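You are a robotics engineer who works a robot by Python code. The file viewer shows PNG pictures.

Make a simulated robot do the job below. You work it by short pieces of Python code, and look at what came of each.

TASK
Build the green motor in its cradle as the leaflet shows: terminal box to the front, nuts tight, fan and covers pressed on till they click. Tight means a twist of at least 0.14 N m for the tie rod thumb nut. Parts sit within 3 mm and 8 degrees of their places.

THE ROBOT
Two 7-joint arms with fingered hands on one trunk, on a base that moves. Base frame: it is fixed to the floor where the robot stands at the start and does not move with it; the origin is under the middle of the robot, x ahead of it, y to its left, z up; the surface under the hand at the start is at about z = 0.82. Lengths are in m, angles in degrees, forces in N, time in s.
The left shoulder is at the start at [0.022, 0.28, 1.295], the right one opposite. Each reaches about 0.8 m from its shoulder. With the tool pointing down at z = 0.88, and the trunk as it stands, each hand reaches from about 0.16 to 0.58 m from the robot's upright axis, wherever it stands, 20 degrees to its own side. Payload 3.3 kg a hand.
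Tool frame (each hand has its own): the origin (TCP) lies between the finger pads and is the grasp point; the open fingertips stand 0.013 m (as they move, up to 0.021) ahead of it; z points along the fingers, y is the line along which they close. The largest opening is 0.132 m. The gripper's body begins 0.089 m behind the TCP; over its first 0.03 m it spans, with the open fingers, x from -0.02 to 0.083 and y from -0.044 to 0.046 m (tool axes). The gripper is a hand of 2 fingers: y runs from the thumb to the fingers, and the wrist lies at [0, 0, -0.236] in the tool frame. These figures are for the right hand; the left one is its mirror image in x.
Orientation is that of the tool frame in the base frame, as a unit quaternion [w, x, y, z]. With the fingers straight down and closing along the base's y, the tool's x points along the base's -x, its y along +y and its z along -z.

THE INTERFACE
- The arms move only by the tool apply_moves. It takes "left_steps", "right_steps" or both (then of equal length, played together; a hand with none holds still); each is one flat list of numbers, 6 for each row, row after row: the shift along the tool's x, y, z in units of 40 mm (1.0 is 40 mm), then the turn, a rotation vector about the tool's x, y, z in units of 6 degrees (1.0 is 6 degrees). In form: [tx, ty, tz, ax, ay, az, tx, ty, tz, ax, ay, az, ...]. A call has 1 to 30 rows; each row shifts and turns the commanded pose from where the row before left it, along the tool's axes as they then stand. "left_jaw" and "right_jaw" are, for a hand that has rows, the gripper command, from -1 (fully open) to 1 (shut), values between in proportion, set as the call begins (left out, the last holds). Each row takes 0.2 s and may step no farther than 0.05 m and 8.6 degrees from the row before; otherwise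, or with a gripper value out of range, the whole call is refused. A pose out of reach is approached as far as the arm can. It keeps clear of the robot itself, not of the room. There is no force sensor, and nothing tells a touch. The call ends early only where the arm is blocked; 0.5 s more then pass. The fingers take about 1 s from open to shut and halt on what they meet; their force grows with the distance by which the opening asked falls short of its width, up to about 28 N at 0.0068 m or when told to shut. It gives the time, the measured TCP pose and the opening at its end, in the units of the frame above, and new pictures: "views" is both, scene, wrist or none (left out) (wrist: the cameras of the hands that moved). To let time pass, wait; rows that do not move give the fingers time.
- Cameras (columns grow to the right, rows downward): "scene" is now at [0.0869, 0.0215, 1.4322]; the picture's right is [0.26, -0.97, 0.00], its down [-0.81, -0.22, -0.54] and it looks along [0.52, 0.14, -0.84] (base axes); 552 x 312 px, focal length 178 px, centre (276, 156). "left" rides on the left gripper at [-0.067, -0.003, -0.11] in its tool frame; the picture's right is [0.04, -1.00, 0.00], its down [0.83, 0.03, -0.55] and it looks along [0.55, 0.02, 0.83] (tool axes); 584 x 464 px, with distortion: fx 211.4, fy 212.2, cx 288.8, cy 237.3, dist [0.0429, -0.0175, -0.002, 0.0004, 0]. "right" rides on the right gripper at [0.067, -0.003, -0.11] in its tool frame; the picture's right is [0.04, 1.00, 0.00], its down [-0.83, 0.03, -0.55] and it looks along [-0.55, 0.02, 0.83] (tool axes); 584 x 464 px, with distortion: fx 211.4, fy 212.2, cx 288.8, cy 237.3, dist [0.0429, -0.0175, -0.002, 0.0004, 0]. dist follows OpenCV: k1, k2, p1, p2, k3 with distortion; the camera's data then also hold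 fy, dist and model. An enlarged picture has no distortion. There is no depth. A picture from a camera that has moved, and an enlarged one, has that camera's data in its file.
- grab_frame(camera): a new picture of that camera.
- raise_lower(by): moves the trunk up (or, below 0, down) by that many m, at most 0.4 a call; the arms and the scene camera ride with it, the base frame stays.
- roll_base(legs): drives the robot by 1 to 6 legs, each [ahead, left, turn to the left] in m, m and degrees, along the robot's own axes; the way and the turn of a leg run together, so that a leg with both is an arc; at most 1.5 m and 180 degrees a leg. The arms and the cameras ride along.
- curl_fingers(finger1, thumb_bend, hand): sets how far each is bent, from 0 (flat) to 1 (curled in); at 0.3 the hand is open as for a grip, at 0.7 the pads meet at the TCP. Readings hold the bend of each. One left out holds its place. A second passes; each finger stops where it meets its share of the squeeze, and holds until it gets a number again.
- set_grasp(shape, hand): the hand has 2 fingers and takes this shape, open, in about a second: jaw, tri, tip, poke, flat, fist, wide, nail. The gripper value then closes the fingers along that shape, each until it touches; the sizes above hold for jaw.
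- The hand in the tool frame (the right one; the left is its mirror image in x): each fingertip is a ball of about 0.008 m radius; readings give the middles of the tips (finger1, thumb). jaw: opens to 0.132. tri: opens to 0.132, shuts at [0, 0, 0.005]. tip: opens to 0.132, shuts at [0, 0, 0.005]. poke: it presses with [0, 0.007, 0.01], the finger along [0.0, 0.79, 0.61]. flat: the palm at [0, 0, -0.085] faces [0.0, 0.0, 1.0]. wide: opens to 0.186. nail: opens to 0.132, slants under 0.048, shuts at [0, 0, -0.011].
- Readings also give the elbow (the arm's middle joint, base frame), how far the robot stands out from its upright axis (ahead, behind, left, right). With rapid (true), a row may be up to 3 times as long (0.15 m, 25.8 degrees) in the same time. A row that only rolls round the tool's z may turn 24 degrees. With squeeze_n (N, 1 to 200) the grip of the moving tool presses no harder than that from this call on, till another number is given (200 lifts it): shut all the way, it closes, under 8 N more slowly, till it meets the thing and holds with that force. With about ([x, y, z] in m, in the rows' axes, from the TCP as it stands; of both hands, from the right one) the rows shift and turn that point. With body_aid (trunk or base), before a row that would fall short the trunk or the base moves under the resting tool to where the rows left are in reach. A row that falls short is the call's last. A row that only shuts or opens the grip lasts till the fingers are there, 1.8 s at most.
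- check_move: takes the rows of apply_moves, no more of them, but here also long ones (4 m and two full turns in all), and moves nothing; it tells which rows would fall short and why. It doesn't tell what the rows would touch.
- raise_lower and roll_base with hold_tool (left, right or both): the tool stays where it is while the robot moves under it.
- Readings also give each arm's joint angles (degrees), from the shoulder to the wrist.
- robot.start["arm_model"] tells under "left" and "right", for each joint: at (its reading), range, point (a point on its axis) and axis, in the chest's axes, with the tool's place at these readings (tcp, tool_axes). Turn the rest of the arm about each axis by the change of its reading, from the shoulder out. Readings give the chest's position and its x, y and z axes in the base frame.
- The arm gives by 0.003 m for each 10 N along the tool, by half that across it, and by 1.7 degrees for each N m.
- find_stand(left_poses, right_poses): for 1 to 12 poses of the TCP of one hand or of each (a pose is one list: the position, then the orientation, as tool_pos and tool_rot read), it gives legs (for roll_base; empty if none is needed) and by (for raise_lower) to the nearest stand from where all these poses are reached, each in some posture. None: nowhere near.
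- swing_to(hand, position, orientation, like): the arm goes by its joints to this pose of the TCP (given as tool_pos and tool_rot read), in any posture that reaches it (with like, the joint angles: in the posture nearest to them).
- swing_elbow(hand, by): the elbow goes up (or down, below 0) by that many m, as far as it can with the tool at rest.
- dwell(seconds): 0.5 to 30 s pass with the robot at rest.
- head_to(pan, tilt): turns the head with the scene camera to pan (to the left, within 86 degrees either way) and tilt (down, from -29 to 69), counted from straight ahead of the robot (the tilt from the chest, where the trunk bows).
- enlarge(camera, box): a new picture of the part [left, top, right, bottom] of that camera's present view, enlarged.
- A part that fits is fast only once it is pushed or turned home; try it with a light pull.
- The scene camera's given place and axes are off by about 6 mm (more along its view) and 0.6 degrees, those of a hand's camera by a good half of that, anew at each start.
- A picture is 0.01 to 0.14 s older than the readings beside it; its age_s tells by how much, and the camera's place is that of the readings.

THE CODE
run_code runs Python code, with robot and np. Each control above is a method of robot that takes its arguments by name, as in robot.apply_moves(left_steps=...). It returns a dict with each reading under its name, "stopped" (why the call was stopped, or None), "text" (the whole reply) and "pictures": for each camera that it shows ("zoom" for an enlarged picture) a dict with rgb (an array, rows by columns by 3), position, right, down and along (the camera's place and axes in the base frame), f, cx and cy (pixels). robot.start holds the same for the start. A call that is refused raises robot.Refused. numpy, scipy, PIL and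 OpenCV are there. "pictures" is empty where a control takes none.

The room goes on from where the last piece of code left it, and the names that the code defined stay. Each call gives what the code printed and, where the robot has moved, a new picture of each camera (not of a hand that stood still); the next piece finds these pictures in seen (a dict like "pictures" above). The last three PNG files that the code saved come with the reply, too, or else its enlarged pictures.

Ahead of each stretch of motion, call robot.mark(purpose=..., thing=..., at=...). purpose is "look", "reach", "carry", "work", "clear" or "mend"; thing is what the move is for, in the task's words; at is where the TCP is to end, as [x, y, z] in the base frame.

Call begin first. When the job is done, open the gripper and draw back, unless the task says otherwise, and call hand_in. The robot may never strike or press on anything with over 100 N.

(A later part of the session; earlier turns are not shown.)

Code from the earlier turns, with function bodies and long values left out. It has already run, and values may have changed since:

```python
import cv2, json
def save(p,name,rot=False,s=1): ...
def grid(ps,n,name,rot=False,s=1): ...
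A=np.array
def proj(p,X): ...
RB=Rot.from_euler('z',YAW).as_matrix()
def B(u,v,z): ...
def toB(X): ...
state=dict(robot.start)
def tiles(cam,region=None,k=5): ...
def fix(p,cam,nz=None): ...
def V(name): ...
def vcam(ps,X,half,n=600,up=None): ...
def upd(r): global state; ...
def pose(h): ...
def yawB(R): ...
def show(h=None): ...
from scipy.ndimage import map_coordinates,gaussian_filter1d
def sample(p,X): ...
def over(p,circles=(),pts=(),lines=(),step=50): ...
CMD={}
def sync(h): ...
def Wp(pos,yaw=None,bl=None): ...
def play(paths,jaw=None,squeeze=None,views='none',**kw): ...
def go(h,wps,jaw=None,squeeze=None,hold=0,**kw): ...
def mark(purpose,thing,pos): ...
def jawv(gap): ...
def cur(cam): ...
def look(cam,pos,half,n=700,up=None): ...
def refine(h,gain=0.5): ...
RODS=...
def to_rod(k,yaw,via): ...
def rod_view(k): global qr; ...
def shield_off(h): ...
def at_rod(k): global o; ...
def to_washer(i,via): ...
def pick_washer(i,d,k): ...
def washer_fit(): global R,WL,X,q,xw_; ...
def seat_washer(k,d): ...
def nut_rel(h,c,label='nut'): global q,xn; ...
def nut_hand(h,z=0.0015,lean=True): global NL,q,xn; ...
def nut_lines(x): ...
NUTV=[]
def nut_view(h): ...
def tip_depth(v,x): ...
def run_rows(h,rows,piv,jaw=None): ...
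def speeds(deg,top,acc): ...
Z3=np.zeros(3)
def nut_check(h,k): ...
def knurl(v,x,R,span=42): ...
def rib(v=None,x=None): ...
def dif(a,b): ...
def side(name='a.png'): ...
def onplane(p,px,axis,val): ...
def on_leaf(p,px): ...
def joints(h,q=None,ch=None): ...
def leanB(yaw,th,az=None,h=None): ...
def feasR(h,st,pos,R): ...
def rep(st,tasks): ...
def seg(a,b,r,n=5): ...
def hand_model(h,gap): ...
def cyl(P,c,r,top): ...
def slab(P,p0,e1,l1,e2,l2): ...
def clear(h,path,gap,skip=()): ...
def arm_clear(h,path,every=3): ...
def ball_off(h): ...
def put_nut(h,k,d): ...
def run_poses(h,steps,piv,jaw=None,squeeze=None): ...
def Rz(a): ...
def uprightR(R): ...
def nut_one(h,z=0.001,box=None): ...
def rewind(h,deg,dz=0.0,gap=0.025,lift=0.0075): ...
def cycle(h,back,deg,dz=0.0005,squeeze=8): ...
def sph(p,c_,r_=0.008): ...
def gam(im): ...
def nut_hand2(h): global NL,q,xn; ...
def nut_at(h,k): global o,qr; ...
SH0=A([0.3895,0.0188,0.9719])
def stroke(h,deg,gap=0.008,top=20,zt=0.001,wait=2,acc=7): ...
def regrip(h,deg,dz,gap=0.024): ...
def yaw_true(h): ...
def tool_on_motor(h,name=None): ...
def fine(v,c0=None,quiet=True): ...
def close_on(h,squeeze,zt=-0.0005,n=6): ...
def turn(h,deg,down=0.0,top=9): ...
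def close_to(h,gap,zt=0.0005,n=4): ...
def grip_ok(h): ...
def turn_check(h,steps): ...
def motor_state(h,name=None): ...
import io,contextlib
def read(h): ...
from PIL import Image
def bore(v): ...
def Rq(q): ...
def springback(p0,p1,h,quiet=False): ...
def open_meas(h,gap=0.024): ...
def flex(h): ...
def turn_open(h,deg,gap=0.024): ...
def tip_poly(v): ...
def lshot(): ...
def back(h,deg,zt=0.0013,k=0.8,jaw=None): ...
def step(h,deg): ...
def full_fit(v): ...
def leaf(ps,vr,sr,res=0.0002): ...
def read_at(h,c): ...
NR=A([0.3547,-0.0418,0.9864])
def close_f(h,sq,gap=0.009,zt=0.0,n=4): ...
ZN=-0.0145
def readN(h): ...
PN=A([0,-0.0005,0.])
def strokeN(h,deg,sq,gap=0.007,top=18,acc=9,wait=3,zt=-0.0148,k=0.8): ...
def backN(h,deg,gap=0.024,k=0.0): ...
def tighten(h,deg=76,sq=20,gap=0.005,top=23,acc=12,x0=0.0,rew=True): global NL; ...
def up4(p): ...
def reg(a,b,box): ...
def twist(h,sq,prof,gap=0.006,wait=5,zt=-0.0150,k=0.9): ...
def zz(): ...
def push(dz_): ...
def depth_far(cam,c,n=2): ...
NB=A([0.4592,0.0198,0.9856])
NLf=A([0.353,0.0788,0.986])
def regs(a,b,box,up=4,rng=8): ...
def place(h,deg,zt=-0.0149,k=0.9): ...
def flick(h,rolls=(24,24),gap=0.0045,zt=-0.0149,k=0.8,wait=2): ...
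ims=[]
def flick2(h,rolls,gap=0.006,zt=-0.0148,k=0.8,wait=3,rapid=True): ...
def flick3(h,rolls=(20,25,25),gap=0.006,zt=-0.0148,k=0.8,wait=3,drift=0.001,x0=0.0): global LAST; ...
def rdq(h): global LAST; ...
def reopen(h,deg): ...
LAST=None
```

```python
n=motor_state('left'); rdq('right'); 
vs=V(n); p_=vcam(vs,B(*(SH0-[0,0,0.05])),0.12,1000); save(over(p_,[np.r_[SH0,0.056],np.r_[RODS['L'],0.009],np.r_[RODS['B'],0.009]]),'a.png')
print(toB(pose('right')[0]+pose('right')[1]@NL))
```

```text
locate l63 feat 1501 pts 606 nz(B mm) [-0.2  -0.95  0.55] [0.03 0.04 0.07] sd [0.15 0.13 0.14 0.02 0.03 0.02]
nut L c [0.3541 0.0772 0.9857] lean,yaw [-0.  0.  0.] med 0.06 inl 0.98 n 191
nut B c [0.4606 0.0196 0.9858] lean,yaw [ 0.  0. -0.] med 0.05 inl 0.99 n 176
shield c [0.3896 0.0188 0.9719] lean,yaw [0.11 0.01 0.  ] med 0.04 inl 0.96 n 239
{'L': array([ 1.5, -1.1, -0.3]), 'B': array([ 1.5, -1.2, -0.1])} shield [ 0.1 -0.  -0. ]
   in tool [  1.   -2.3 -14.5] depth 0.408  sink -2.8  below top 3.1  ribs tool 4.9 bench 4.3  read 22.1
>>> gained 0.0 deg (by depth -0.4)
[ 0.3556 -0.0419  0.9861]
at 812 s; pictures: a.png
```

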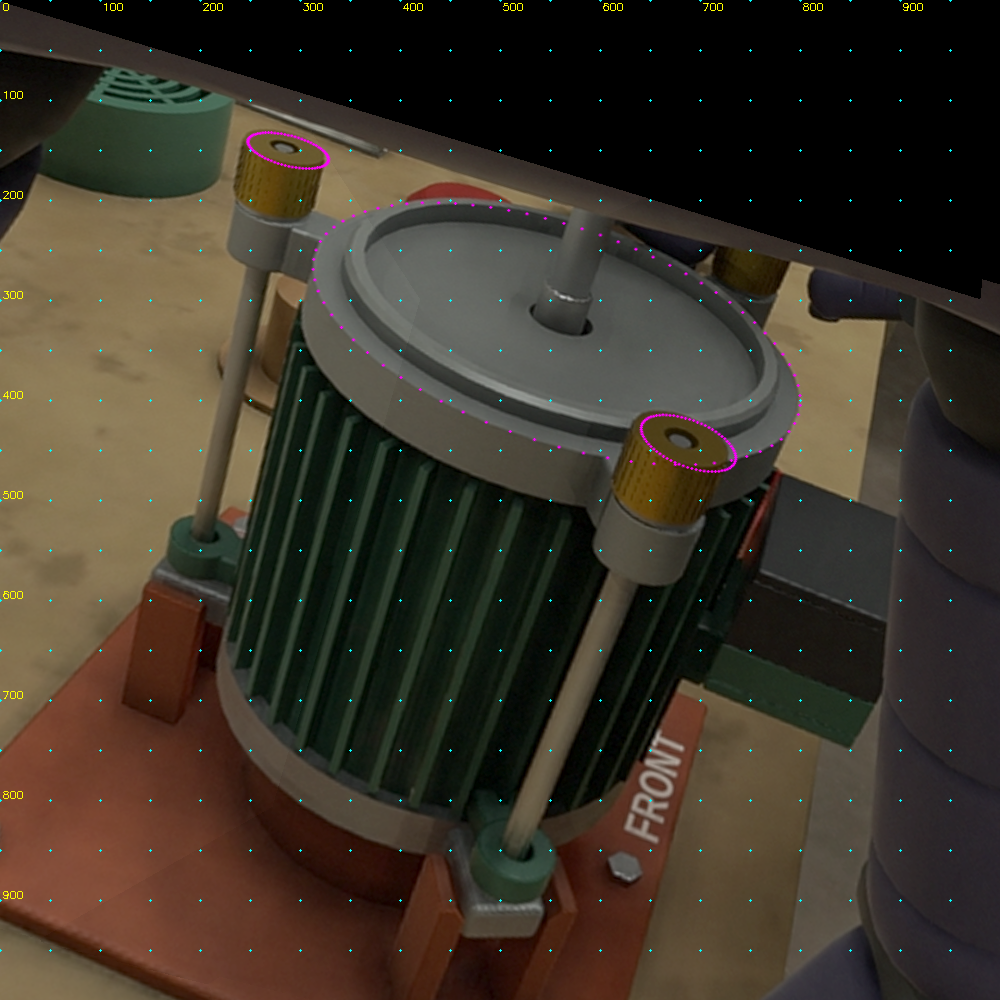

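```python
def flick4(h,rolls=(18,25,22),gap=0.0065,zt=-0.0150,k=0.8,pull=0.003,drift=0.0004,x0=0.0):
    s=(NL-PN-[x0,0,0])*[k,k,0]+[0,0,np.clip(NL[2]-zt,-0.002,0.002)*k]
    rows=[(s,0),(Z3,0),(A([0,0,-pull*0.6]),0)]+[(A([drift/len(rolls),0,-pull*0.4*(i==0)]),a_) for i,a_ in enumerate(rolls)]
    flat=[]; X,R=CMD[h]; P=X+R@PN
    for s_,a_ in rows: flat+=[float(b) for b in np.r_[A(s_,float)/0.04,0,0,a_/6]]; P=P+R@A(s_,float); R=R@Rz(a_)
    r=upd(robot.apply_moves(about=[float(a) for a in PN],views='wrist',rapid=True,squeeze_n=200,**{h+'_steps':flat,h+'_jaw':jawv(gap)})); CMD[h]=(P-R@PN,R)
    if r['stopped']: print(r['text'][:200]); sync(h)
    X,R=pose(h); t=A(state[h+'_fingertips']); e=R.T@(X-CMD[h][0]); sk=17-(t[0,1]-t[1,1])*500
    print('   t',state['t'],'err in tool',np.round(e*1e3,1),'yaw err %.2f'%((yawB(R)-yawB(CMD[h][1])+180)%360-180),'sink %.1f tips z %.1f'%(sk,t[:,2].mean()*1e3))
    save(np.array(Image.fromarray(r['pictures'][h]['rgb'][195:305,205:370]).resize((825,550),Image.BICUBIC)),'a.png')
    return sk<8 and not r['stopped']
def reopen(h,deg,dz=0.0):
    with contextlib.redirect_stdout(io.StringIO()):
        run_rows(h,[(Z3,0),(A([0,0,dz]),-5)]+[(Z3,-a_) for a_ in speeds(deg-5,23,14)],PN,jaw=jawv(0.0235))
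ok=flick4('right'); reopen('right',65,dz=0.003); g_=rdq('right')
```

```text
t 813.4 err in tool [-0.1  0.3 -5.8] yaw err 0.26 sink 10.6 tips z -16.2
   in tool [ -1.8  -0.5 -14.9] depth 0.411  sink -3.8  below top 3.9  ribs tool 3.6 bench 4.4  read 22.1
>>> gained -0.1 deg (by depth -1.1)
at 816 s; pictures: scene, a.png
```

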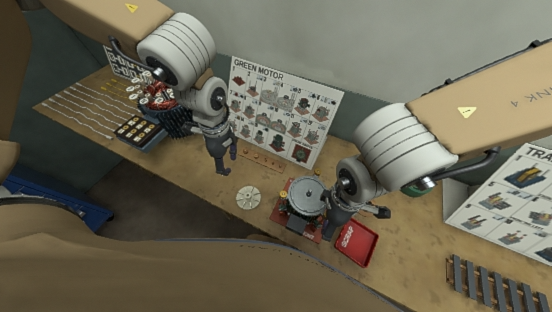

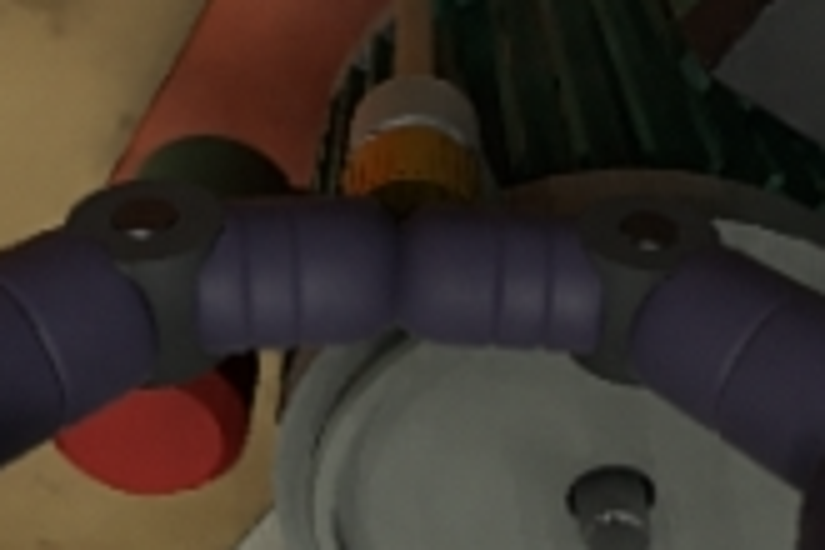

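```python
def topface(v,res=0.00004):
    d_,lat,xb=full_fit(v); n=int(0.0095/res); g_=np.arange(-n,n+1)*res; U_,V_=np.meshgrid(-g_,-g_,indexing='ij')
    P=np.stack([xb[0]+U_,xb[1]+V_,0*U_+xb[2]],-1); col,ok=sample(v,P@RB.T); return np.log(col.sum(2)+10),xb,d_
def edge_harm(v,xb,r0,w=0.0003,arc=None):
    th=np.radians(np.arange(0,360,0.5)); rs=np.arange(r0-w,r0+w,0.000005)
    P=np.stack([np.stack([xb[0]+r*np.cos(th),xb[1]+r*np.sin(th),0*th+xb[2]],1) for r in rs]); col,ok=sample(v,P@RB.T); b=(col/255.).sum(2)
    lo,hi=b[-10:].mean(0),b[:10].mean(0); wt=np.abs(hi-lo); b=(b-lo)/np.where(wt>0.02,hi-lo,1); r=np.clip(b,-0.2,1.2).sum(0)*5.0
    wt=np.clip(wt/np.percentile(wt,70),0,1)**2; r=r-gaussian_filter1d(r*wt,16,mode='wrap')/np.maximum(gaussian_filter1d(wt,16,mode='wrap'),1e-3)
    F=np.fft.rfft(r*wt)/wt.sum()*2; return F
from scipy.ndimage import gaussian_filter
ims=[]
for i in (-1,-2,-3,-4,-5,-7):
    v=NUTV[i]; im,xb,d_=topface(v); hp=gaussian_filter(im,1.5)-gaussian_filter(im,12); ims.append(np.clip(128+hp*6000,0,255).astype(np.uint8))
    for r0 in (0.00335,0.009):
        F=edge_harm(v,xb,r0); o=12+np.argsort(-abs(F[12:70]))[:3]; print(i,r0,[(int(n),round(abs(F[n]),1),round((-np.degrees(np.angle(F[n]))/n)%(360/n),1)) for n in o])
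save(np.concatenate([np.concatenate(ims[:3],1),np.concatenate(ims[3:],1)],0),'a.png')
```

```text
-1 0.00335 [(17, np.float64(4.9), np.float64(14.7)), (20, np.float64(4.5), np.float64(17.2)), (29, np.float64(3.5), np.float64(5.7))]
-1 0.009 [(32, np.float64(13.2), np.float64(10.0)), (38, np.float64(11.5), np.float64(9.4)), (48, np.float64(11.4), np.float64(0.5))]
-2 0.00335 [(29, np.float64(3.8), np.float64(4.6)), (21, np.float64(3.2), np.float64(5.0)), (20, np.float64(2.9), np.float64(0.3))]
-2 0.009 [(30, np.float64(15.8), np.float64(10.5)), (32, np.float64(15.1), np.float64(10.4)), (22, np.float64(14.4), np.float64(14.4))]
-3 0.00335 [(21, np.float64(4.1), np.float64(5.4)), (29, np.float64(3.4), np.float64(4.7)), (36, np.float64(3.0), np.float64(2.1))]
-3 0.009 [(30, np.float64(16.0), np.float64(10.6)), (32, np.float64(13.8), np.float64(10.5)), (28, np.float64(13.5), np.float64(10.9))]
-4 0.00335 [(20, np.float64(4.3), np.float64(17.5)), (48, np.float64(4.1), np.float64(7.2)), (19, np.float64(3.5), np.float64(12.1))]
-4 0.009 [(14, np.float64(14.4), np.float64(10.4)), (28, np.float64(11.5), np.float64(8.0)), (37, np.float64(11.3), np.float64(0.5))]
-5 0.00335 [(20, np.float64(4.6), np.float64(17.7)), (48, np.float64(4.1), np.float64(7.2)), (19, np.float64(3.9), np.float64(11.8))]
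-5 0.009 [(14, np.float64(14.0), np.float64(10.4)), (28, np.float64(11.7), np.float64(8.2)), (18, np.float64(11.0), np.float64(9.2))]
-7 0.00335 [(48, np.float64(5.0), np.float64(6.7)), (21, np.float64(4.1), np.float64(4.2)), (27, np.float64(3.1), np.float64(3.7))]
-7 0.009 [(30, np.float64(17.0), np.float64(3.1)), (25, np.float64(16.2), np.float64(5.2)), (14, np.float64(15.0), np.float64(7.5))]
at 816 s; pictures: a.png
```

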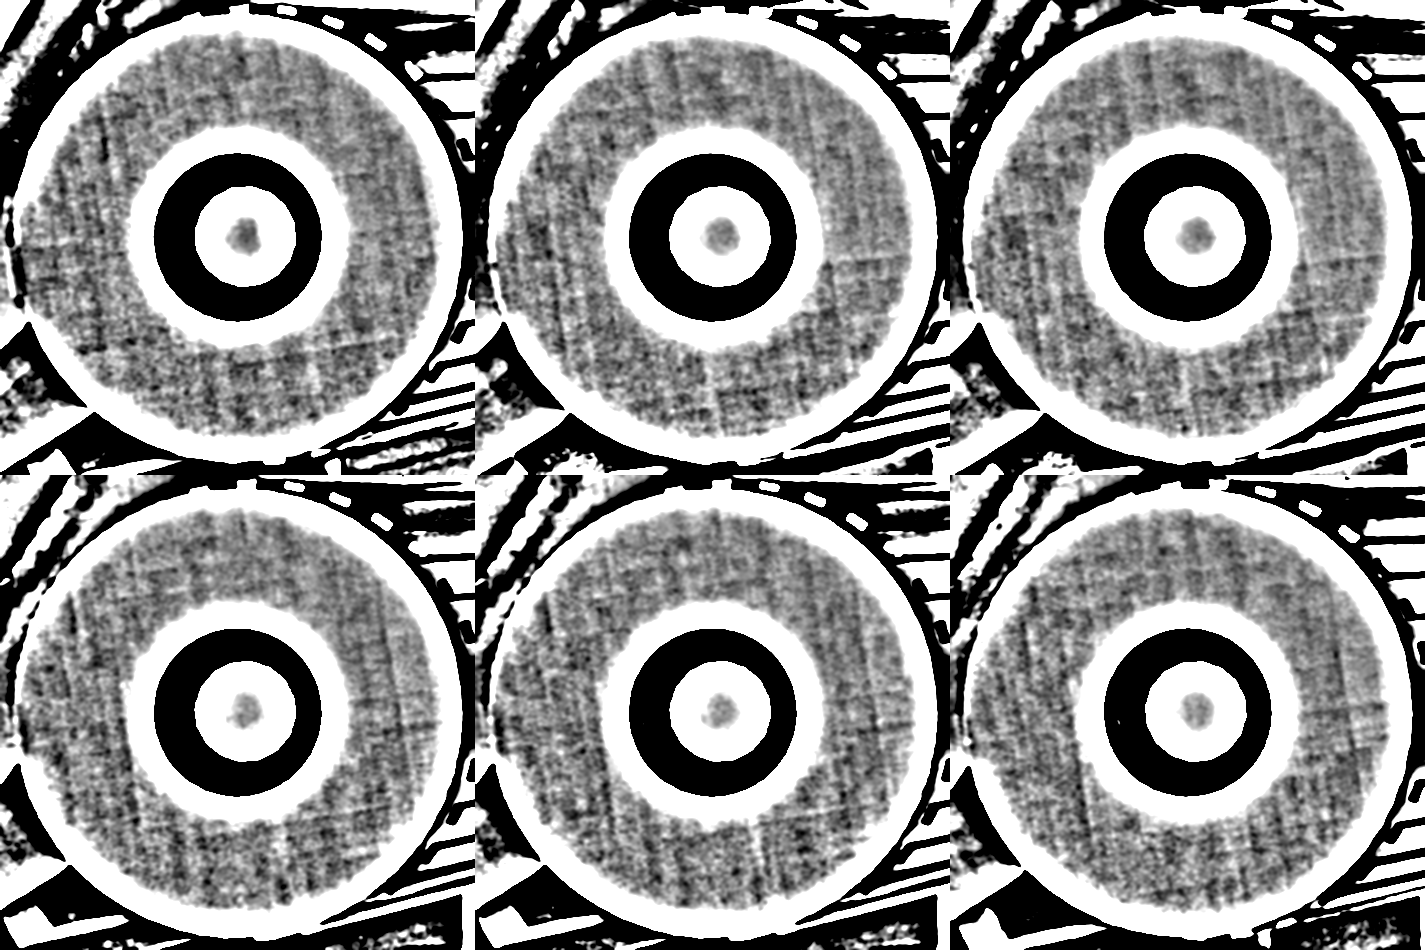

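```python
def edge_prof(v,xb,r0,th,w=0.00022):
    rs=np.arange(r0-w,r0+w,0.000004)
    P=np.stack([np.stack([xb[0]+r*np.cos(th),xb[1]+r*np.sin(th),0*th+xb[2]],1) for r in rs]); col,ok=sample(v,P@RB.T); col=(col/255.)**2.2
    lo,hi=col[-12:].mean(0),col[:12].mean(0); dv=hi-lo; nn=(dv**2).sum(1); b=((col-lo)*dv).sum(2)/np.maximum(nn,1e-9)
    con=np.sqrt(nn)/np.maximum(np.linalg.norm(hi,axis=1),np.linalg.norm(lo,axis=1)); return b.sum(0)*4.0,con
def facet(v,xb):
    e=toB(v['position'])-xb[:3]; a0=np.degrees(np.arctan2(e[1],e[0])); zs=[]
    for r0,(lo,hi) in ((0.009,(125,235)),(0.009,(-50,50)),(0.00335,(-180,180))):
        an=a0+np.arange(lo,hi,0.25); th=np.radians(an); r,con=edge_prof(v,xb,r0,th); wt=np.clip((con-0.25)/0.3,0,1)
        md='wrap' if hi-lo==360 else 'nearest'
        rr=r-gaussian_filter1d(r*wt,22,mode=md)/np.maximum(gaussian_filter1d(wt,22,mode=md),1e-3); wt=wt/(1+(rr/35)**2)
        zs.append((rr*wt*np.exp(48j*th)).sum()/max(wt.sum(),1)*2)
    return zs,a0
OUT=[]
for i in range(112,len(NUTV)):
    v=NUTV[i]
    try:
        d_,lat,xb=full_fit(v); zs,a0=facet(v,xb)
        with contextlib.redirect_stdout(io.StringIO()): an,g=knurl(v,xb,None); ph=rib(v,xb)
        rb=(ph+an.mean())%12; OUT.append((i,d_,rb,zs,a0))
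        print(i,'az %4.0f depth %.3f ribs %4.1f'%(a0,d_,rb),' facets',['%.1f (%2.0f)'%(np.degrees(np.angle(z_))/48%7.5,abs(z_)) for z_ in zs],'u %.3f'%xb[0])
    except Exception as ex: print(i,ex)
```

```text
112 az  150 depth 0.201 ribs  6.7  facets ['2.1 ( 7)', '2.2 ( 5)', '2.0 ( 3)'] u 0.459
113 az  150 depth 0.187 ribs  6.7  facets ['2.7 ( 9)', '2.1 ( 7)', '2.1 ( 3)'] u 0.459
114 az  150 depth 0.178 ribs  6.7  facets ['2.8 ( 8)', '2.7 ( 7)', '2.5 ( 2)'] u 0.459
115 az  150 depth 0.205 ribs  6.8  facets ['2.4 ( 9)', '2.5 ( 8)', '1.6 ( 2)'] u 0.459
116 az  -21 depth 0.278 ribs  6.9  facets ['2.2 (10)', '2.0 ( 3)', '2.6 ( 2)'] u 0.460
117 az  137 depth -0.891 ribs  7.7  facets ['4.8 (12)', '0.5 ( 7)', '0.0 ( 2)'] u 0.456
118 az  141 depth 0.188 ribs  6.7  facets ['2.3 ( 7)', '1.9 (10)', '2.1 ( 3)'] u 0.459
119 az  141 depth 0.198 ribs  6.7  facets ['2.3 ( 9)', '1.7 (10)', '2.1 ( 3)'] u 0.459
120 az  141 depth 0.196 ribs  6.7  facets ['2.2 ( 9)', '1.7 (10)', '2.0 ( 3)'] u 0.459
121 az  -89 depth 0.698 ribs  8.2  facets ['5.3 ( 6)', '5.2 ( 7)', '5.3 ( 2)'] u 0.354
122 az  -90 depth 0.657 ribs  9.1  facets ['1.5 ( 7)', '1.3 ( 8)', '2.0 ( 3)'] u 0.355
123 az  -90 depth 0.660 ribs  9.3  facets ['1.7 (10)', '1.8 ( 9)', '1.5 ( 3)'] u 0.355
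124 az  -90 depth 0.656 ribs  9.3  facets ['1.7 ( 6)', '1.7 ( 9)', '2.3 ( 2)'] u 0.355
125 az  -96 depth -1.350 ribs 10.6  facets ['0.2 ( 3)', '1.6 (14)', '0.0 ( 3)'] u 0.352
126 az  -97 depth 0.657 ribs 11.4  facets ['7.4 ( 6)', '6.8 ( 8)', '7.0 ( 3)'] u 0.355
127 az  -81 depth 0.647 ribs 11.3  facets ['0.1 ( 6)', '6.8 (11)', '6.5 ( 2)'] u 0.356
128 az -154 depth 0.591 ribs  9.0  facets ['7.5 ( 6)', '0.4 ( 6)', '0.3 ( 3)'] u 0.355
129 az  -78 depth 0.625 ribs 10.3  facets ['1.2 ( 7)', '0.7 ( 8)', '0.8 ( 3)'] u 0.355
130 az -158 depth 0.420 ribs  9.4  facets ['0.5 ( 6)', '0.4 ( 6)', '7.2 ( 3)'] u 0.355
131 az  -80 depth 0.495 ribs 10.9  facets ['4.8 ( 6)', '5.0 (10)', '4.3 ( 4)'] u 0.355
132 az -156 depth 0.476 ribs  5.3  facets ['2.3 ( 6)', '2.4 ( 7)', '2.3 ( 3)'] u 0.356
133 az  -81 depth 0.456 ribs  5.5  facets ['3.1 ( 8)', '1.9 ( 7)', '2.9 ( 2)'] u 0.356
134 az  -80 depth 0.467 ribs  5.3  facets ['1.9 ( 4)', '1.8 ( 7)', '2.1 ( 3)'] u 0.357
135 az -121 depth 0.357 ribs  5.4  facets ['5.5 ( 9)', '5.4 ( 7)', '5.7 ( 3)'] u 0.355
136 az -122 depth 0.457 ribs  4.6  facets ['4.8 ( 5)', '4.6 (11)', '4.7 ( 3)'] u 0.355
137 az -124 depth 0.463 ribs  4.5  facets ['4.5 ( 7)', '4.2 ( 5)', '4.4 ( 3)'] u 0.356
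138 az -124 depth 0.454 ribs  2.9  facets ['2.9 ( 8)', '3.0 (10)', '3.6 ( 3)'] u 0.354
139 az -124 depth 0.108 ribs  2.5  facets ['0.0 ( 0)', '5.6 ( 2)', '6.7 (10)'] u 0.352
140 az -125 depth 0.457 ribs  3.5  facets ['3.5 ( 8)', '3.2 ( 7)', '3.4 ( 3)'] u 0.355
141 az -125 depth 0.458 ribs  3.5  facets ['3.5 ( 7)', '3.1 ( 7)', '3.5 ( 3)'] u 0.355
142 az -124 depth 0.434 ribs  3.5  facets ['3.3 ( 6)', '3.5 ( 7)', '3.0 ( 2)'] u 0.356
143 az -124 depth 0.425 ribs  3.4  facets ['3.8 ( 7)', '3.5 ( 7)', '3.8 ( 2)'] u 0.354
144 az -125 depth 0.457 ribs  3.5  facets ['3.7 ( 7)', '3.4 ( 7)', '3.4 ( 3)'] u 0.356
145 az  -95 depth 0.456 ribs  3.7  facets ['3.7 ( 8)', '3.8 ( 6)', '4.2 ( 2)'] u 0.355
146 az -141 depth 0.189 ribs  9.2  facets ['6.3 ( 4)', '4.7 (17)', '4.0 ( 5)'] u 0.350
147 az -143 depth 0.441 ribs  8.8  facets ['7.4 ( 8)', '7.3 ( 6)', '0.2 ( 2)'] u 0.356
148 az -143 depth 0.440 ribs  8.8  facets ['7.4 ( 7)', '7.2 ( 5)', '0.3 ( 2)'] u 0.356
149 az  -83 depth 0.441 ribs  8.8  facets ['0.0 ( 7)', '7.2 ( 8)', '6.7 ( 3)'] u 0.357
150 az -153 depth 0.389 ribs  2.2  facets ['6.3 ( 8)', '6.5 ( 8)', '6.5 ( 3)'] u 0.355
151 az  -83 depth 0.418 ribs  2.3  facets ['6.8 ( 6)', '6.8 ( 7)', '7.3 ( 3)'] u 0.353
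152 az  -83 depth 0.417 ribs  2.3  facets ['6.8 ( 6)', '6.9 ( 7)', '7.3 ( 3)'] u 0.353
153 az  -84 depth 0.407 ribs  4.3  facets ['7.1 ( 6)', '6.9 ( 4)', '7.2 ( 2)'] u 0.356
154 az  -84 depth 0.408 ribs  4.3  facets ['7.3 ( 7)', '6.9 ( 5)', '7.2 ( 2)'] u 0.356
155 az  -83 depth 0.411 ribs  4.4  facets ['6.9 ( 5)', '0.1 (11)', '7.4 ( 3)'] u 0.356
at 816 s; pictures: none, as the robot has not moved
```

```python
def theta60(v,xb=None):
    if xb is None: d_,lat,xb=full_fit(v)
    zs,a0=facet(v,xb)
    with contextlib.redirect_stdout(io.StringIO()): an,g=knurl(v,xb,None); ph=rib(v,xb)
    rb=(ph+an.mean())%12; z_=zs[0]/8*abs(zs[0]).clip(0,8)/max(abs(zs[0]),1e-6)+zs[1]/8*abs(zs[1]).clip(0,8)/max(abs(zs[1]),1e-6)+0.9*zs[2]/max(abs(zs[2]),2.5)
    f_=np.degrees(np.angle(z_))/48%7.5; D=(f_-rb)%7.5; er=[(D-4.5*k_+0.1+3.75)%7.5-3.75 for k_ in range(5)]; k_=int(np.argmin(np.abs(er)))
    return rb+12*k_,er[k_],abs(z_)
prev=None
for i in list(range(8,25))+list(range(43,121)):
    v=NUTV[i]
    try:
        d_,lat,xb=full_fit(v); th_,er,q_=theta60(v,xb)
        if prev is not None and abs(th_-prev)<0.5 and 54<i<115 and abs(d_-pd)<0.02: continue
        print(i,'depth %.3f  theta %.1f  (err %.1f q %.1f)  step %s'%(d_,th_,er,q_,'' if prev is None else '%.1f'%(-((prev-th_+10)%60-10)))); prev=th_; pd=d_
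    except Exception as ex: print(i,ex)
```

```text
8 depth 0.965  theta 6.3  (err 0.0 q 2.6)  step 
9 depth 0.965  theta 6.1  (err -0.1 q 2.8)  step -0.2
10 depth 0.543  theta 37.1  (err -0.2 q 2.8)  step -29.0
11 depth 0.425  theta 55.5  (err 0.2 q 2.3)  step -41.6
12 depth 0.422  theta 55.6  (err 0.1 q 2.2)  step 0.0
13 depth 0.433  theta 57.4  (err 0.1 q 2.6)  step 1.9
14 depth 0.429  theta 57.6  (err 0.0 q 2.8)  step 0.2
15 depth 0.432  theta 57.9  (err 0.0 q 2.7)  step 0.3
16 depth 0.431  theta 57.6  (err 0.2 q 2.8)  step -0.2
17 depth 0.403  theta 47.7  (err -0.1 q 2.1)  step -9.9
18 depth 0.318  theta 17.4  (err 0.1 q 2.7)  step -30.3
19 depth 0.198  theta 35.2  (err 0.3 q 2.3)  step -42.2
20 depth 0.202  theta 35.6  (err 0.4 q 2.3)  step 0.3
21 depth -0.035  theta 11.2  (err -0.3 q 2.4)  step -24.4
22 depth -0.062  theta 43.7  (err -0.6 q 0.5)  step -27.5
23 depth 0.093  theta 57.8  (err 0.1 q 2.2)  step -46.0
24 depth 0.092  theta 57.9  (err 0.5 q 2.6)  step 0.1
43 depth 1.355  theta 57.3  (err 0.1 q 2.8)  step -0.6
44 depth 0.582  theta 22.1  (err -0.1 q 2.6)  step -35.2
45 depth 0.573  theta 23.3  (err -0.2 q 2.8)  step 1.2
46 depth 0.451  theta 38.6  (err 0.1 q 2.6)  step -44.7
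47 depth 0.405  theta 56.9  (err 0.2 q 2.2)  step -41.7
48 depth 0.379  theta 56.1  (err 0.1 q 2.3)  step -0.8
49 depth 0.368  theta 8.2  (err 0.5 q 2.8)  step -47.9
50 depth 0.405  theta 4.4  (err 0.2 q 2.5)  step -3.8
51 depth 0.285  theta 4.3  (err 0.0 q 2.9)  step -0.2
52 depth 0.253  theta 1.5  (err 0.1 q 2.8)  step -2.7
53 depth 0.183  theta 35.3  (err 0.1 q 1.9)  step -26.2
54 depth 0.256  theta 52.6  (err 0.6 q 2.7)  step -42.7
59 depth 0.364  theta 51.3  (err 0.2 q 2.6)  step -1.3
60 depth 2.750  theta 26.8  (err -0.2 q 2.3)  step -24.5
61 depth -0.083  theta 3.3  (err -0.7 q 1.5)  step -23.5
62 depth 1.129  theta 22.0  (err -0.7 q 1.9)  step -41.2
63 depth 0.184  theta 55.3  (err -0.2 q 2.2)  step -26.7
64 depth 1.188  theta nan  (err nan q 0.6)  step nan
65 depth 0.378  theta 56.2  (err 0.2 q 2.7)  step nan
66 depth 0.230  theta 57.6  (err -0.0 q 2.8)  step 1.3
67 depth 0.062  theta 55.3  (err 0.1 q 2.8)  step -2.3
68 depth 0.071  theta 5.6  (err 0.0 q 2.7)  step -49.7
72 depth 0.072  theta 2.2  (err 0.2 q 2.4)  step -3.4
73 depth 0.112  theta 0.2  (err 0.2 q 2.5)  step -1.9
74 depth 0.390  theta 0.4  (err 0.0 q 2.8)  step 0.1
82 depth 0.128  theta 0.2  (err 0.3 q 2.7)  step -0.2
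86 depth 0.136  theta 7.0  (err 0.0 q 2.9)  step 6.9
88 depth 0.104  theta 58.9  (err 0.2 q 2.8)  step -8.1
89 depth 0.103  theta 56.9  (err 0.3 q 2.8)  step -2.0
90 depth 0.140  theta 56.6  (err -0.0 q 2.5)  step -0.4
91 depth 0.094  theta 56.3  (err 0.1 q 2.9)  step -0.2
92 depth 0.383  theta 56.6  (err 0.1 q 2.8)  step 0.3
94 depth 0.296  theta 56.6  (err 0.3 q 2.9)  step 0.0
96 depth 0.308  theta 55.8  (err 0.4 q 2.5)  step -0.8
99 depth 0.383  theta 56.6  (err 0.1 q 2.5)  step 0.8
101 depth -0.784  theta 5.9  (err 0.4 q 2.2)  step 9.3
102 depth 2.151  theta 39.4  (err 0.7 q 1.1)  step -26.5
103 depth 2.713  theta nan  (err nan q 1.2)  step nan
104 depth 0.373  theta 57.5  (err 0.2 q 1.9)  step nan
105 depth 0.310  theta 58.9  (err 0.1 q 2.5)  step 1.4
109 depth -0.319  theta 25.2  (err -0.2 q 1.1)  step -33.7
110 depth 0.294  theta 59.7  (err 0.2 q 2.7)  step -25.5
111 depth 0.233  theta 54.6  (err 0.2 q 2.7)  step -5.1
112 depth 0.201  theta 54.7  (err -0.0 q 2.4)  step 0.1
114 depth 0.178  theta 54.7  (err 0.6 q 2.6)  step 0.0
115 depth 0.205  theta 54.8  (err 0.0 q 2.6)  step 0.1
116 depth 0.278  theta 54.9  (err 0.1 q 2.2)  step 0.1
117 depth -0.891  theta 7.7  (err -0.5 q 1.1)  step -47.1
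118 depth 0.188  theta 54.7  (err -0.1 q 2.8)  step -13.0
119 depth 0.198  theta 54.7  (err -0.1 q 2.8)  step -0.0
120 depth 0.196  theta 54.7  (err -0.2 q 2.8)  step 0.0
at 816 s; pictures: none, as the robot has not moved
```

```python
import time
show()
```

```text
left B [0.3624 0.2514 1.0001] yaw 105.00 lean [ 0.08 -0.08] gap 0.0271 q [ 117.   25. -123.  128.  -59.    6.   12.] tips [-0.0004  0.0215  0.0047 -0.0001 -0.0222  0.0048] t 815.7
right B [ 0.3558 -0.0429  0.9711] yaw 96.29 lean [-0.01 -0.16] gap 0.0221 q [ 111.   -3. -116.  126.  -57.    2.   40.] tips [-0.0004  0.0207 -0.0104  0.     -0.0209 -0.0116] t 815.7
at 816 s; pictures: none, as the robot has not moved
```

```python
print(PN,NL,LAST,ZN)
mark('work','thumb nut',(0.3556,-0.042,0.971))
TH={'R':[52.4]}
def cyc(h,name,back=70,**kw):
    ok=flick3(h,**kw)
    reopen(h,back)
    rdq(h)
    th=theta60(NUTV[-1]); TH[name].append(th[0]); print('theta60',np.round(th,2),'gain mod 60: %.1f'%((TH[name][-2]-th[0]+15)%60-15))
    return ok
cyc('right','R',gap=0.0065,drift=0.0004,k=0.95)
show()
```

```text
[ 0.     -0.0005  0.    ] [-0.0018 -0.0005 -0.0149] (0.411, 4.4) -0.0145
   t 817.4 err in tool [-3.9  2.8  0.8] yaw err 1.55 sink 11.9 tips z -14.0
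   in tool [  0.5   0.9 -14.9] depth 0.395  sink -2.5  below top 3.7  ribs tool 10.1 bench 0.1  read 21.9
>>> gained 4.3 deg (by depth 5.8)
theta60 [48.1  -0.12  2.67] gain mod 60: 4.3
left B [0.3633 0.2509 1.0001] yaw 105.00 lean [ 0.   -0.16] gap 0.0271 q [ 117.   25. -123.  128.  -59.    6.   12.] tips [-0.0004  0.0215  0.0047 -0.0001 -0.0222  0.0048] t 819.8
right B [ 0.355  -0.0416  0.9704] yaw 96.29 lean [-0.09 -0.07] gap 0.0219 q [ 110.   -3. -116.  125.  -57.    2.   39.] tips [-0.0006  0.0195 -0.0102  0.0001 -0.0196 -0.0122] t 819.8
at 820 s; pictures: scene, 3464_zoom.png
```

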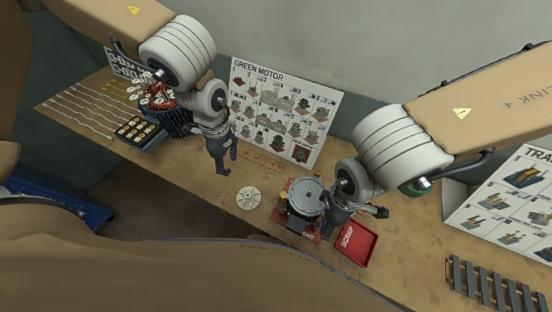

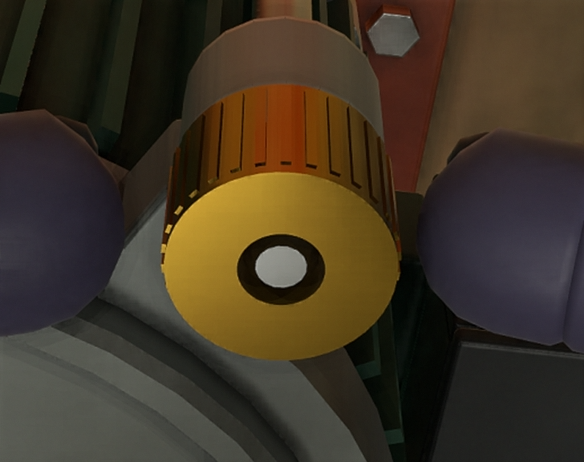

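```python
def centre(h,zt=-0.0149,k=0.9):
    s=(NL-PN)*[k,k,0]+[0,0,NL[2]-zt]
    X,R=CMD[h]; P=X+R@PN
    run_poses(h,[(P+R@s,R)],PN); readN(h)
centre('right')
print(motor_state('left'))
```

```text
right err mm [-0.03 -0.29  0.24] deg [-0.16  0.01  0.13]
right B [ 0.3538 -0.0425  0.9711] yaw 96.13 lean [-0.01 -0.16] gap 0.0219 q [ 110.   -3. -116.  125.  -57.    2.   40.] tips [-0.0006  0.0195 -0.0102  0.0001 -0.0196 -0.0122] t 820.3
   in tool [  0.   -0.6 -15. ] depth 0.399  sink -2.5  below top 3.8  ribs tool 11.3 bench 0.1  read 21.9
locate l64 feat 1602 pts 673 nz(B mm) [-0.18 -0.95  0.83] [0.03 0.02 0.08] sd [0.18 0.14 0.16 0.02 0.04 0.02]
nut L c [0.3531 0.0773 0.986 ] lean,yaw [-0. -0.  0.] med 0.07 inl 0.98 n 184
nut B c [0.4593 0.0174 0.9856] lean,yaw [-0. -0. -0.] med 0.06 inl 0.97 n 173
shield c [0.3888 0.019  0.972 ] lean,yaw [0.06 0.05 0.  ] med 0.05 inl 0.95 n 244
{'L': array([ 0.4, -1.1, -0.1]), 'B': array([ 0.2, -3.5, -0.3])} shield [-0.7  0.2  0.1]
l64
at 820 s; pictures: scene, 3477_zoom.png, 3478_zoom.png, 3479_zoom.png
```

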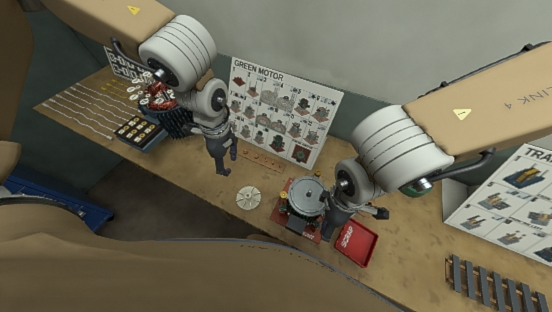

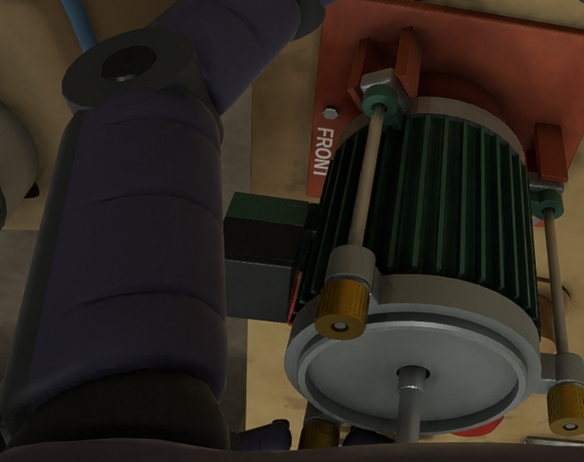

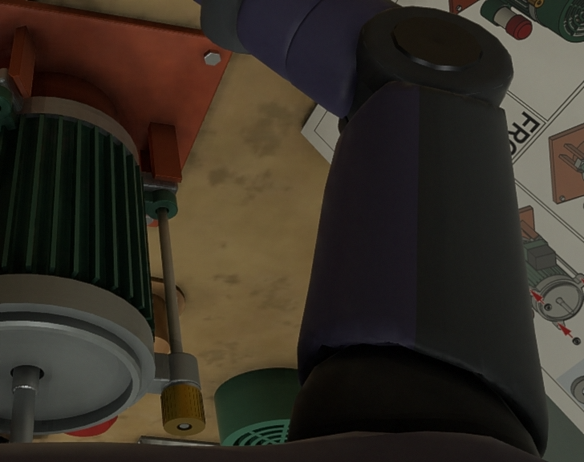

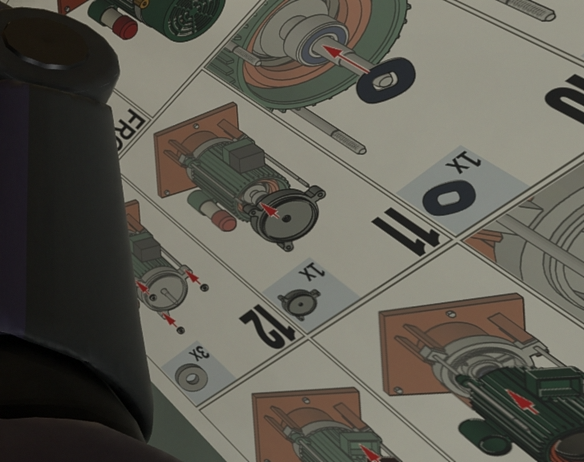

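```python
cyc('right','R',gap=0.0065,drift=0.0002,k=0.9)
```

```text
t 822.6 err in tool [ 5.1 -1.1  0.9] yaw err 0.68 sink 5.3 tips z -11.0
   in tool [ -0.5  -1.2 -14.9] depth 0.397  sink -3.5  below top 3.7  ribs tool 11.4 bench 11.7  read 24.1
>>> gained 0.4 deg (by depth -0.7)
theta60 [35.7   0.18  2.49] gain mod 60: 12.4
at 825 s; pictures: scene, 3483_zoom.png
```

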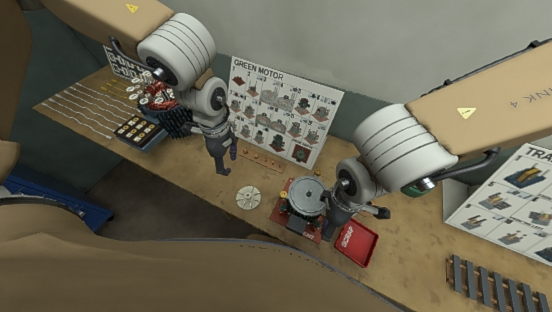

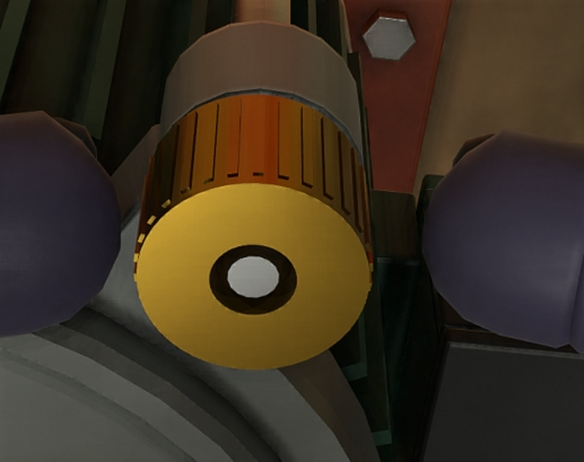

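```python
cyc('right','R',back=50,rolls=(25,25),gap=0.0065,drift=0.0,k=0.9)
```

```text
t 827.0 err in tool [-4.1 -1.7 -3.2] yaw err 0.28 sink 3.9 tips z -11.2
   in tool [ -0.2   0.3 -14.5] depth 0.392  sink -3.4  below top 3.6  ribs tool 9.8 bench 11.2  read 23.1
>>> gained 0.5 deg (by depth 1.8)
theta60 [35.15  0.09  2.87] gain mod 60: 0.5
at 829 s; pictures: scene, 3487_zoom.png
```

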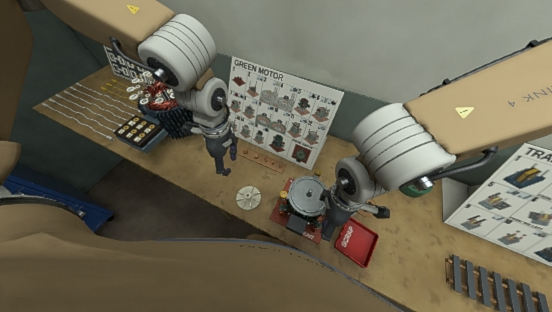

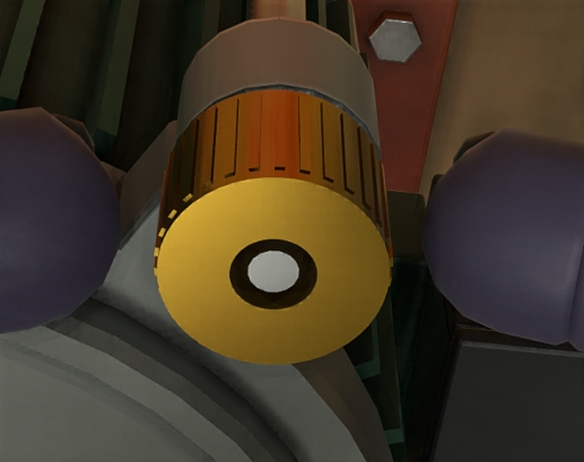

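```python
print(NB,NR,NLf)
refine('right',1.0)
X,R=CMD['right']; print(toB(X),yawB(R))
```

```text
[0.4592 0.0198 0.9856] [ 0.3547 -0.0418  0.9864] [0.353  0.0788 0.986 ]
[ 0.3548 -0.043   0.971 ] 96.24511443327775
at 829 s; pictures: none, as the robot has not moved
```

```python
cB=A([0.4590,0.0178,0.9856])
mark('reach','thumb nut',(cB[0],cB[1],0.971))
go('right',[Wp((0.3548,-0.043,1.012),96.2,0.015),Wp((cB[0],cB[1],1.012),35,0.015),Wp((cB[0],cB[1],0.990),35)],vmax=0.035,wmax=8.2)
refine('right',1.0)
d=nut_rel('right',cB); show('right')
```

```text
right err mm [-0.21  3.44  0.9 ] deg [-0.04  0.23 -0.36]
right B [0.4588 0.0212 0.9909] yaw 34.64 lean [-0.23 -0.04] gap 0.0227 q [ 108.   -6. -114.   92.  -63.   16.   75.] tips [-0.0003  0.0195 -0.0113  0.     -0.0214 -0.0105] t 831.7
nut c [0.4596 0.0192 0.9858] lean,yaw [ 0.  0. -0.] med 0.02 inl 0.97 n 232
   nut top - TCP [ 0.0007 -0.0006 -0.0047] tool [-0.0002 -0.0009  0.0047] tips [[-0.0003, 0.0195, -0.0113], [0.0, -0.0214, -0.0105]]
right B [0.4588 0.0212 0.9909] yaw 34.64 lean [-0.23 -0.04] gap 0.0227 q [ 108.   -6. -114.   92.  -63.   16.   75.] tips [-0.0003  0.0195 -0.0113  0.     -0.0214 -0.0105] t 831.7
at 832 s; pictures: scene, right, 3494_zoom.png
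```

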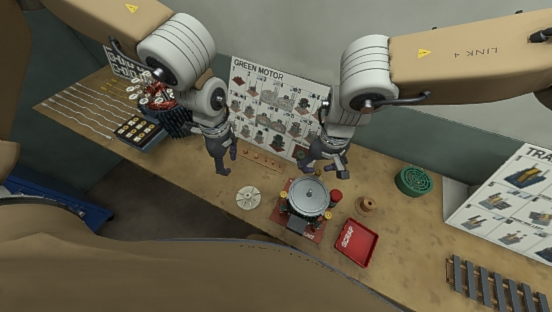

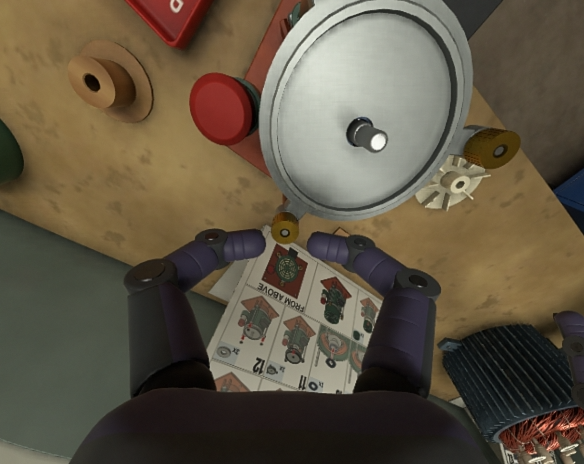

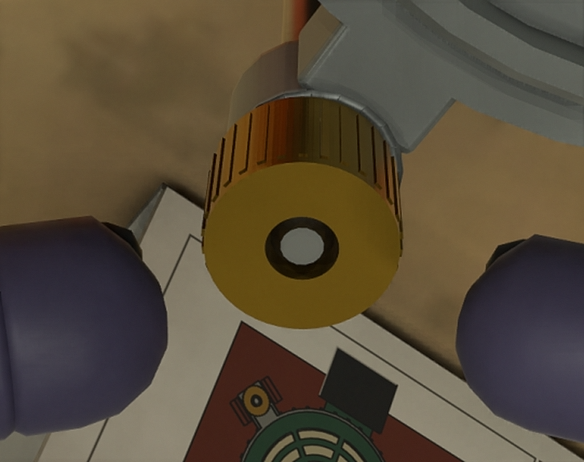

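```python
def down_on(h,d,zt=-0.0149):
    X,R=CMD[h]; nl=R.T@RB@d; s=R@((nl-PN)*[1,1,0]); dz=R@A([0,0,nl[2]-zt])
    play({h:[(X+s+dz*f_,R) for f_ in (0.3,0.7,0.93,1.0)]})
down_on('right',d)
LAST=None; rdq('right'); th=theta60(NUTV[-1]); TH['B']=[th[0]]; print(np.round(th,2))
```

```text
right err mm [ 0.63 -1.73 -1.09] deg [ 0.18 -0.14  0.03]
right B [0.4598 0.0186 0.97  ] yaw 34.75 lean [-0.02  0.11] gap 0.0227 q [ 106.   -6. -116.   92.  -62.   14.   74.] tips [-0.0003  0.0195 -0.0113  0.     -0.0214 -0.0105] t 832.8
   in tool [ -0.6   0.5 -15. ] depth 0.375  sink -3.4  below top 4.1  ribs tool 11.6 bench 11.9  read 22.7
[59.88  0.23  2.67]
at 833 s; pictures: scene, right, 3497_zoom.png
```

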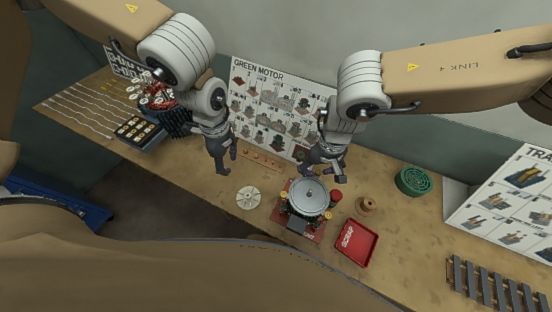

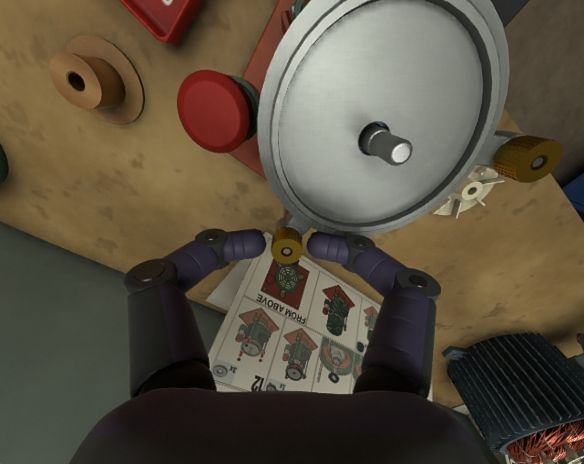

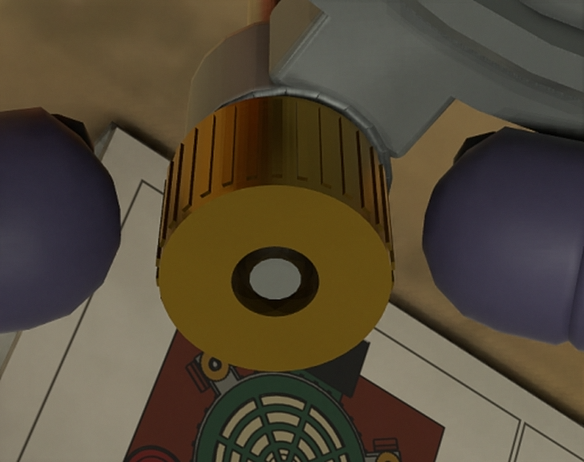

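```python
mark('work','thumb nut',(0.4596,0.019,0.971))
cyc('right','B',back=70,gap=0.0065,drift=0.0002,k=0.9)
```

```text
t 834.5 err in tool [ 5.9 -1.2  3.3] yaw err 1.50 sink 11.6 tips z -13.8
   in tool [ -1.3  -0.5 -14.8] depth 0.383  sink -3.5  below top 3.4  ribs tool 1.6 bench 1.1  read 22.7
>>> gained -1.2 deg (by depth -2.9)
theta60 [49.14  0.21  2.47] gain mod 60: 10.7
at 837 s; pictures: scene, 3501_zoom.png
```

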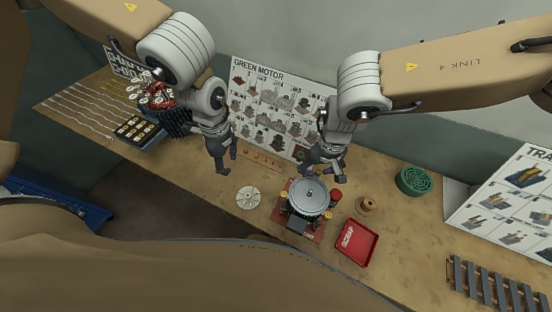

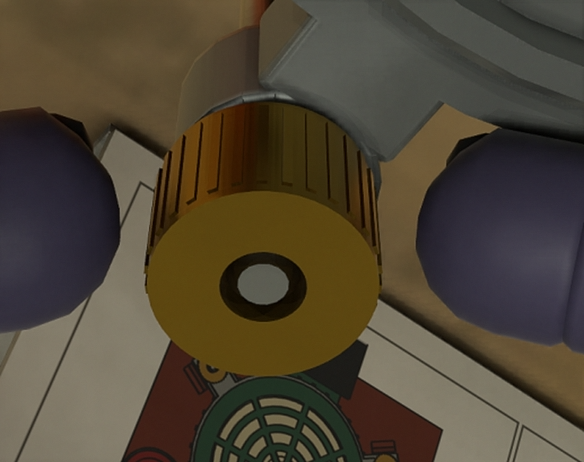

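```python
cyc('right','B',back=45,rolls=(22,23),gap=0.0065,drift=0.0,k=0.9)
```

```text
t 838.4 err in tool [ 2.6 -2.2  1.8] yaw err 0.32 sink 6.3 tips z -13.1
   in tool [ -0.5   0.  -15.5] depth 0.382  sink -3.5  below top 4.0  ribs tool 2.4 bench 2.9  read 22.6
>>> gained -1.8 deg (by depth 0.4)
theta60 [50.91 -0.14  2.36] gain mod 60: -1.8
at 840 s; pictures: scene, 3505_zoom.png
```

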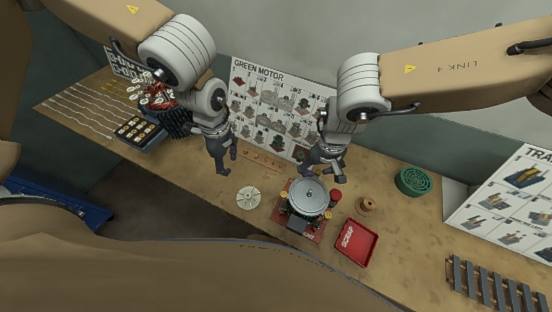

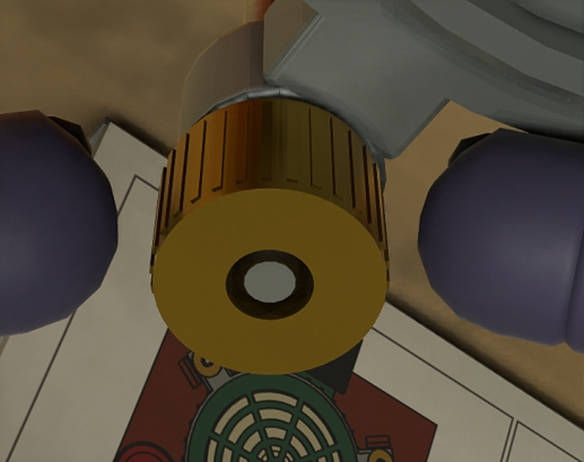

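```python
def leaf(ps,v0,v1,s0,s1,res=0.0002):
    vs=np.arange(v1,v0,-res); ss=np.arange(s1,s0,-res); S,Vv=np.meshgrid(ss,vs,indexing='ij')
    X=np.stack([0.548+S*np.cos(np.radians(60.5)),Vv,0.818+S*np.sin(np.radians(60.5))],-1).reshape(-1,3)@RB.T
    out=np.zeros(S.shape+(3,),np.uint8); best=np.full(S.shape,-1.)
    for p in ps:
        uv=proj(p,X).astype(np.float32).reshape(S.shape+(2,)); h,w=p['rgb'].shape[:2]
        m=np.minimum(np.minimum(uv[...,0],w-1-uv[...,0]),np.minimum(uv[...,1],h-1-uv[...,1])); sel=(m>best)&(m>=0)
        im=cv2.remap(p['rgb'],uv[...,0]-0.5,uv[...,1]-0.5,cv2.INTER_CUBIC,borderMode=cv2.BORDER_REPLICATE); out[sel]=im[sel]; best[sel]=m[sel]
    return out
ps=[fix(p,'right') for p in tiles('right',[205,240,385,395],6)]
save(leaf(ps,0.04,0.32,0.0,0.17),'leafA.png')
pc=look('scene',(0.665,-0.31,0.85),0.09,600); pf=look('left',(0.345,0.205,0.825),0.06,600)
grid([pc,pf],2,'cowlfan.png')
```

```text
at 840 s; pictures: leafA.png, cowlfan.png
```

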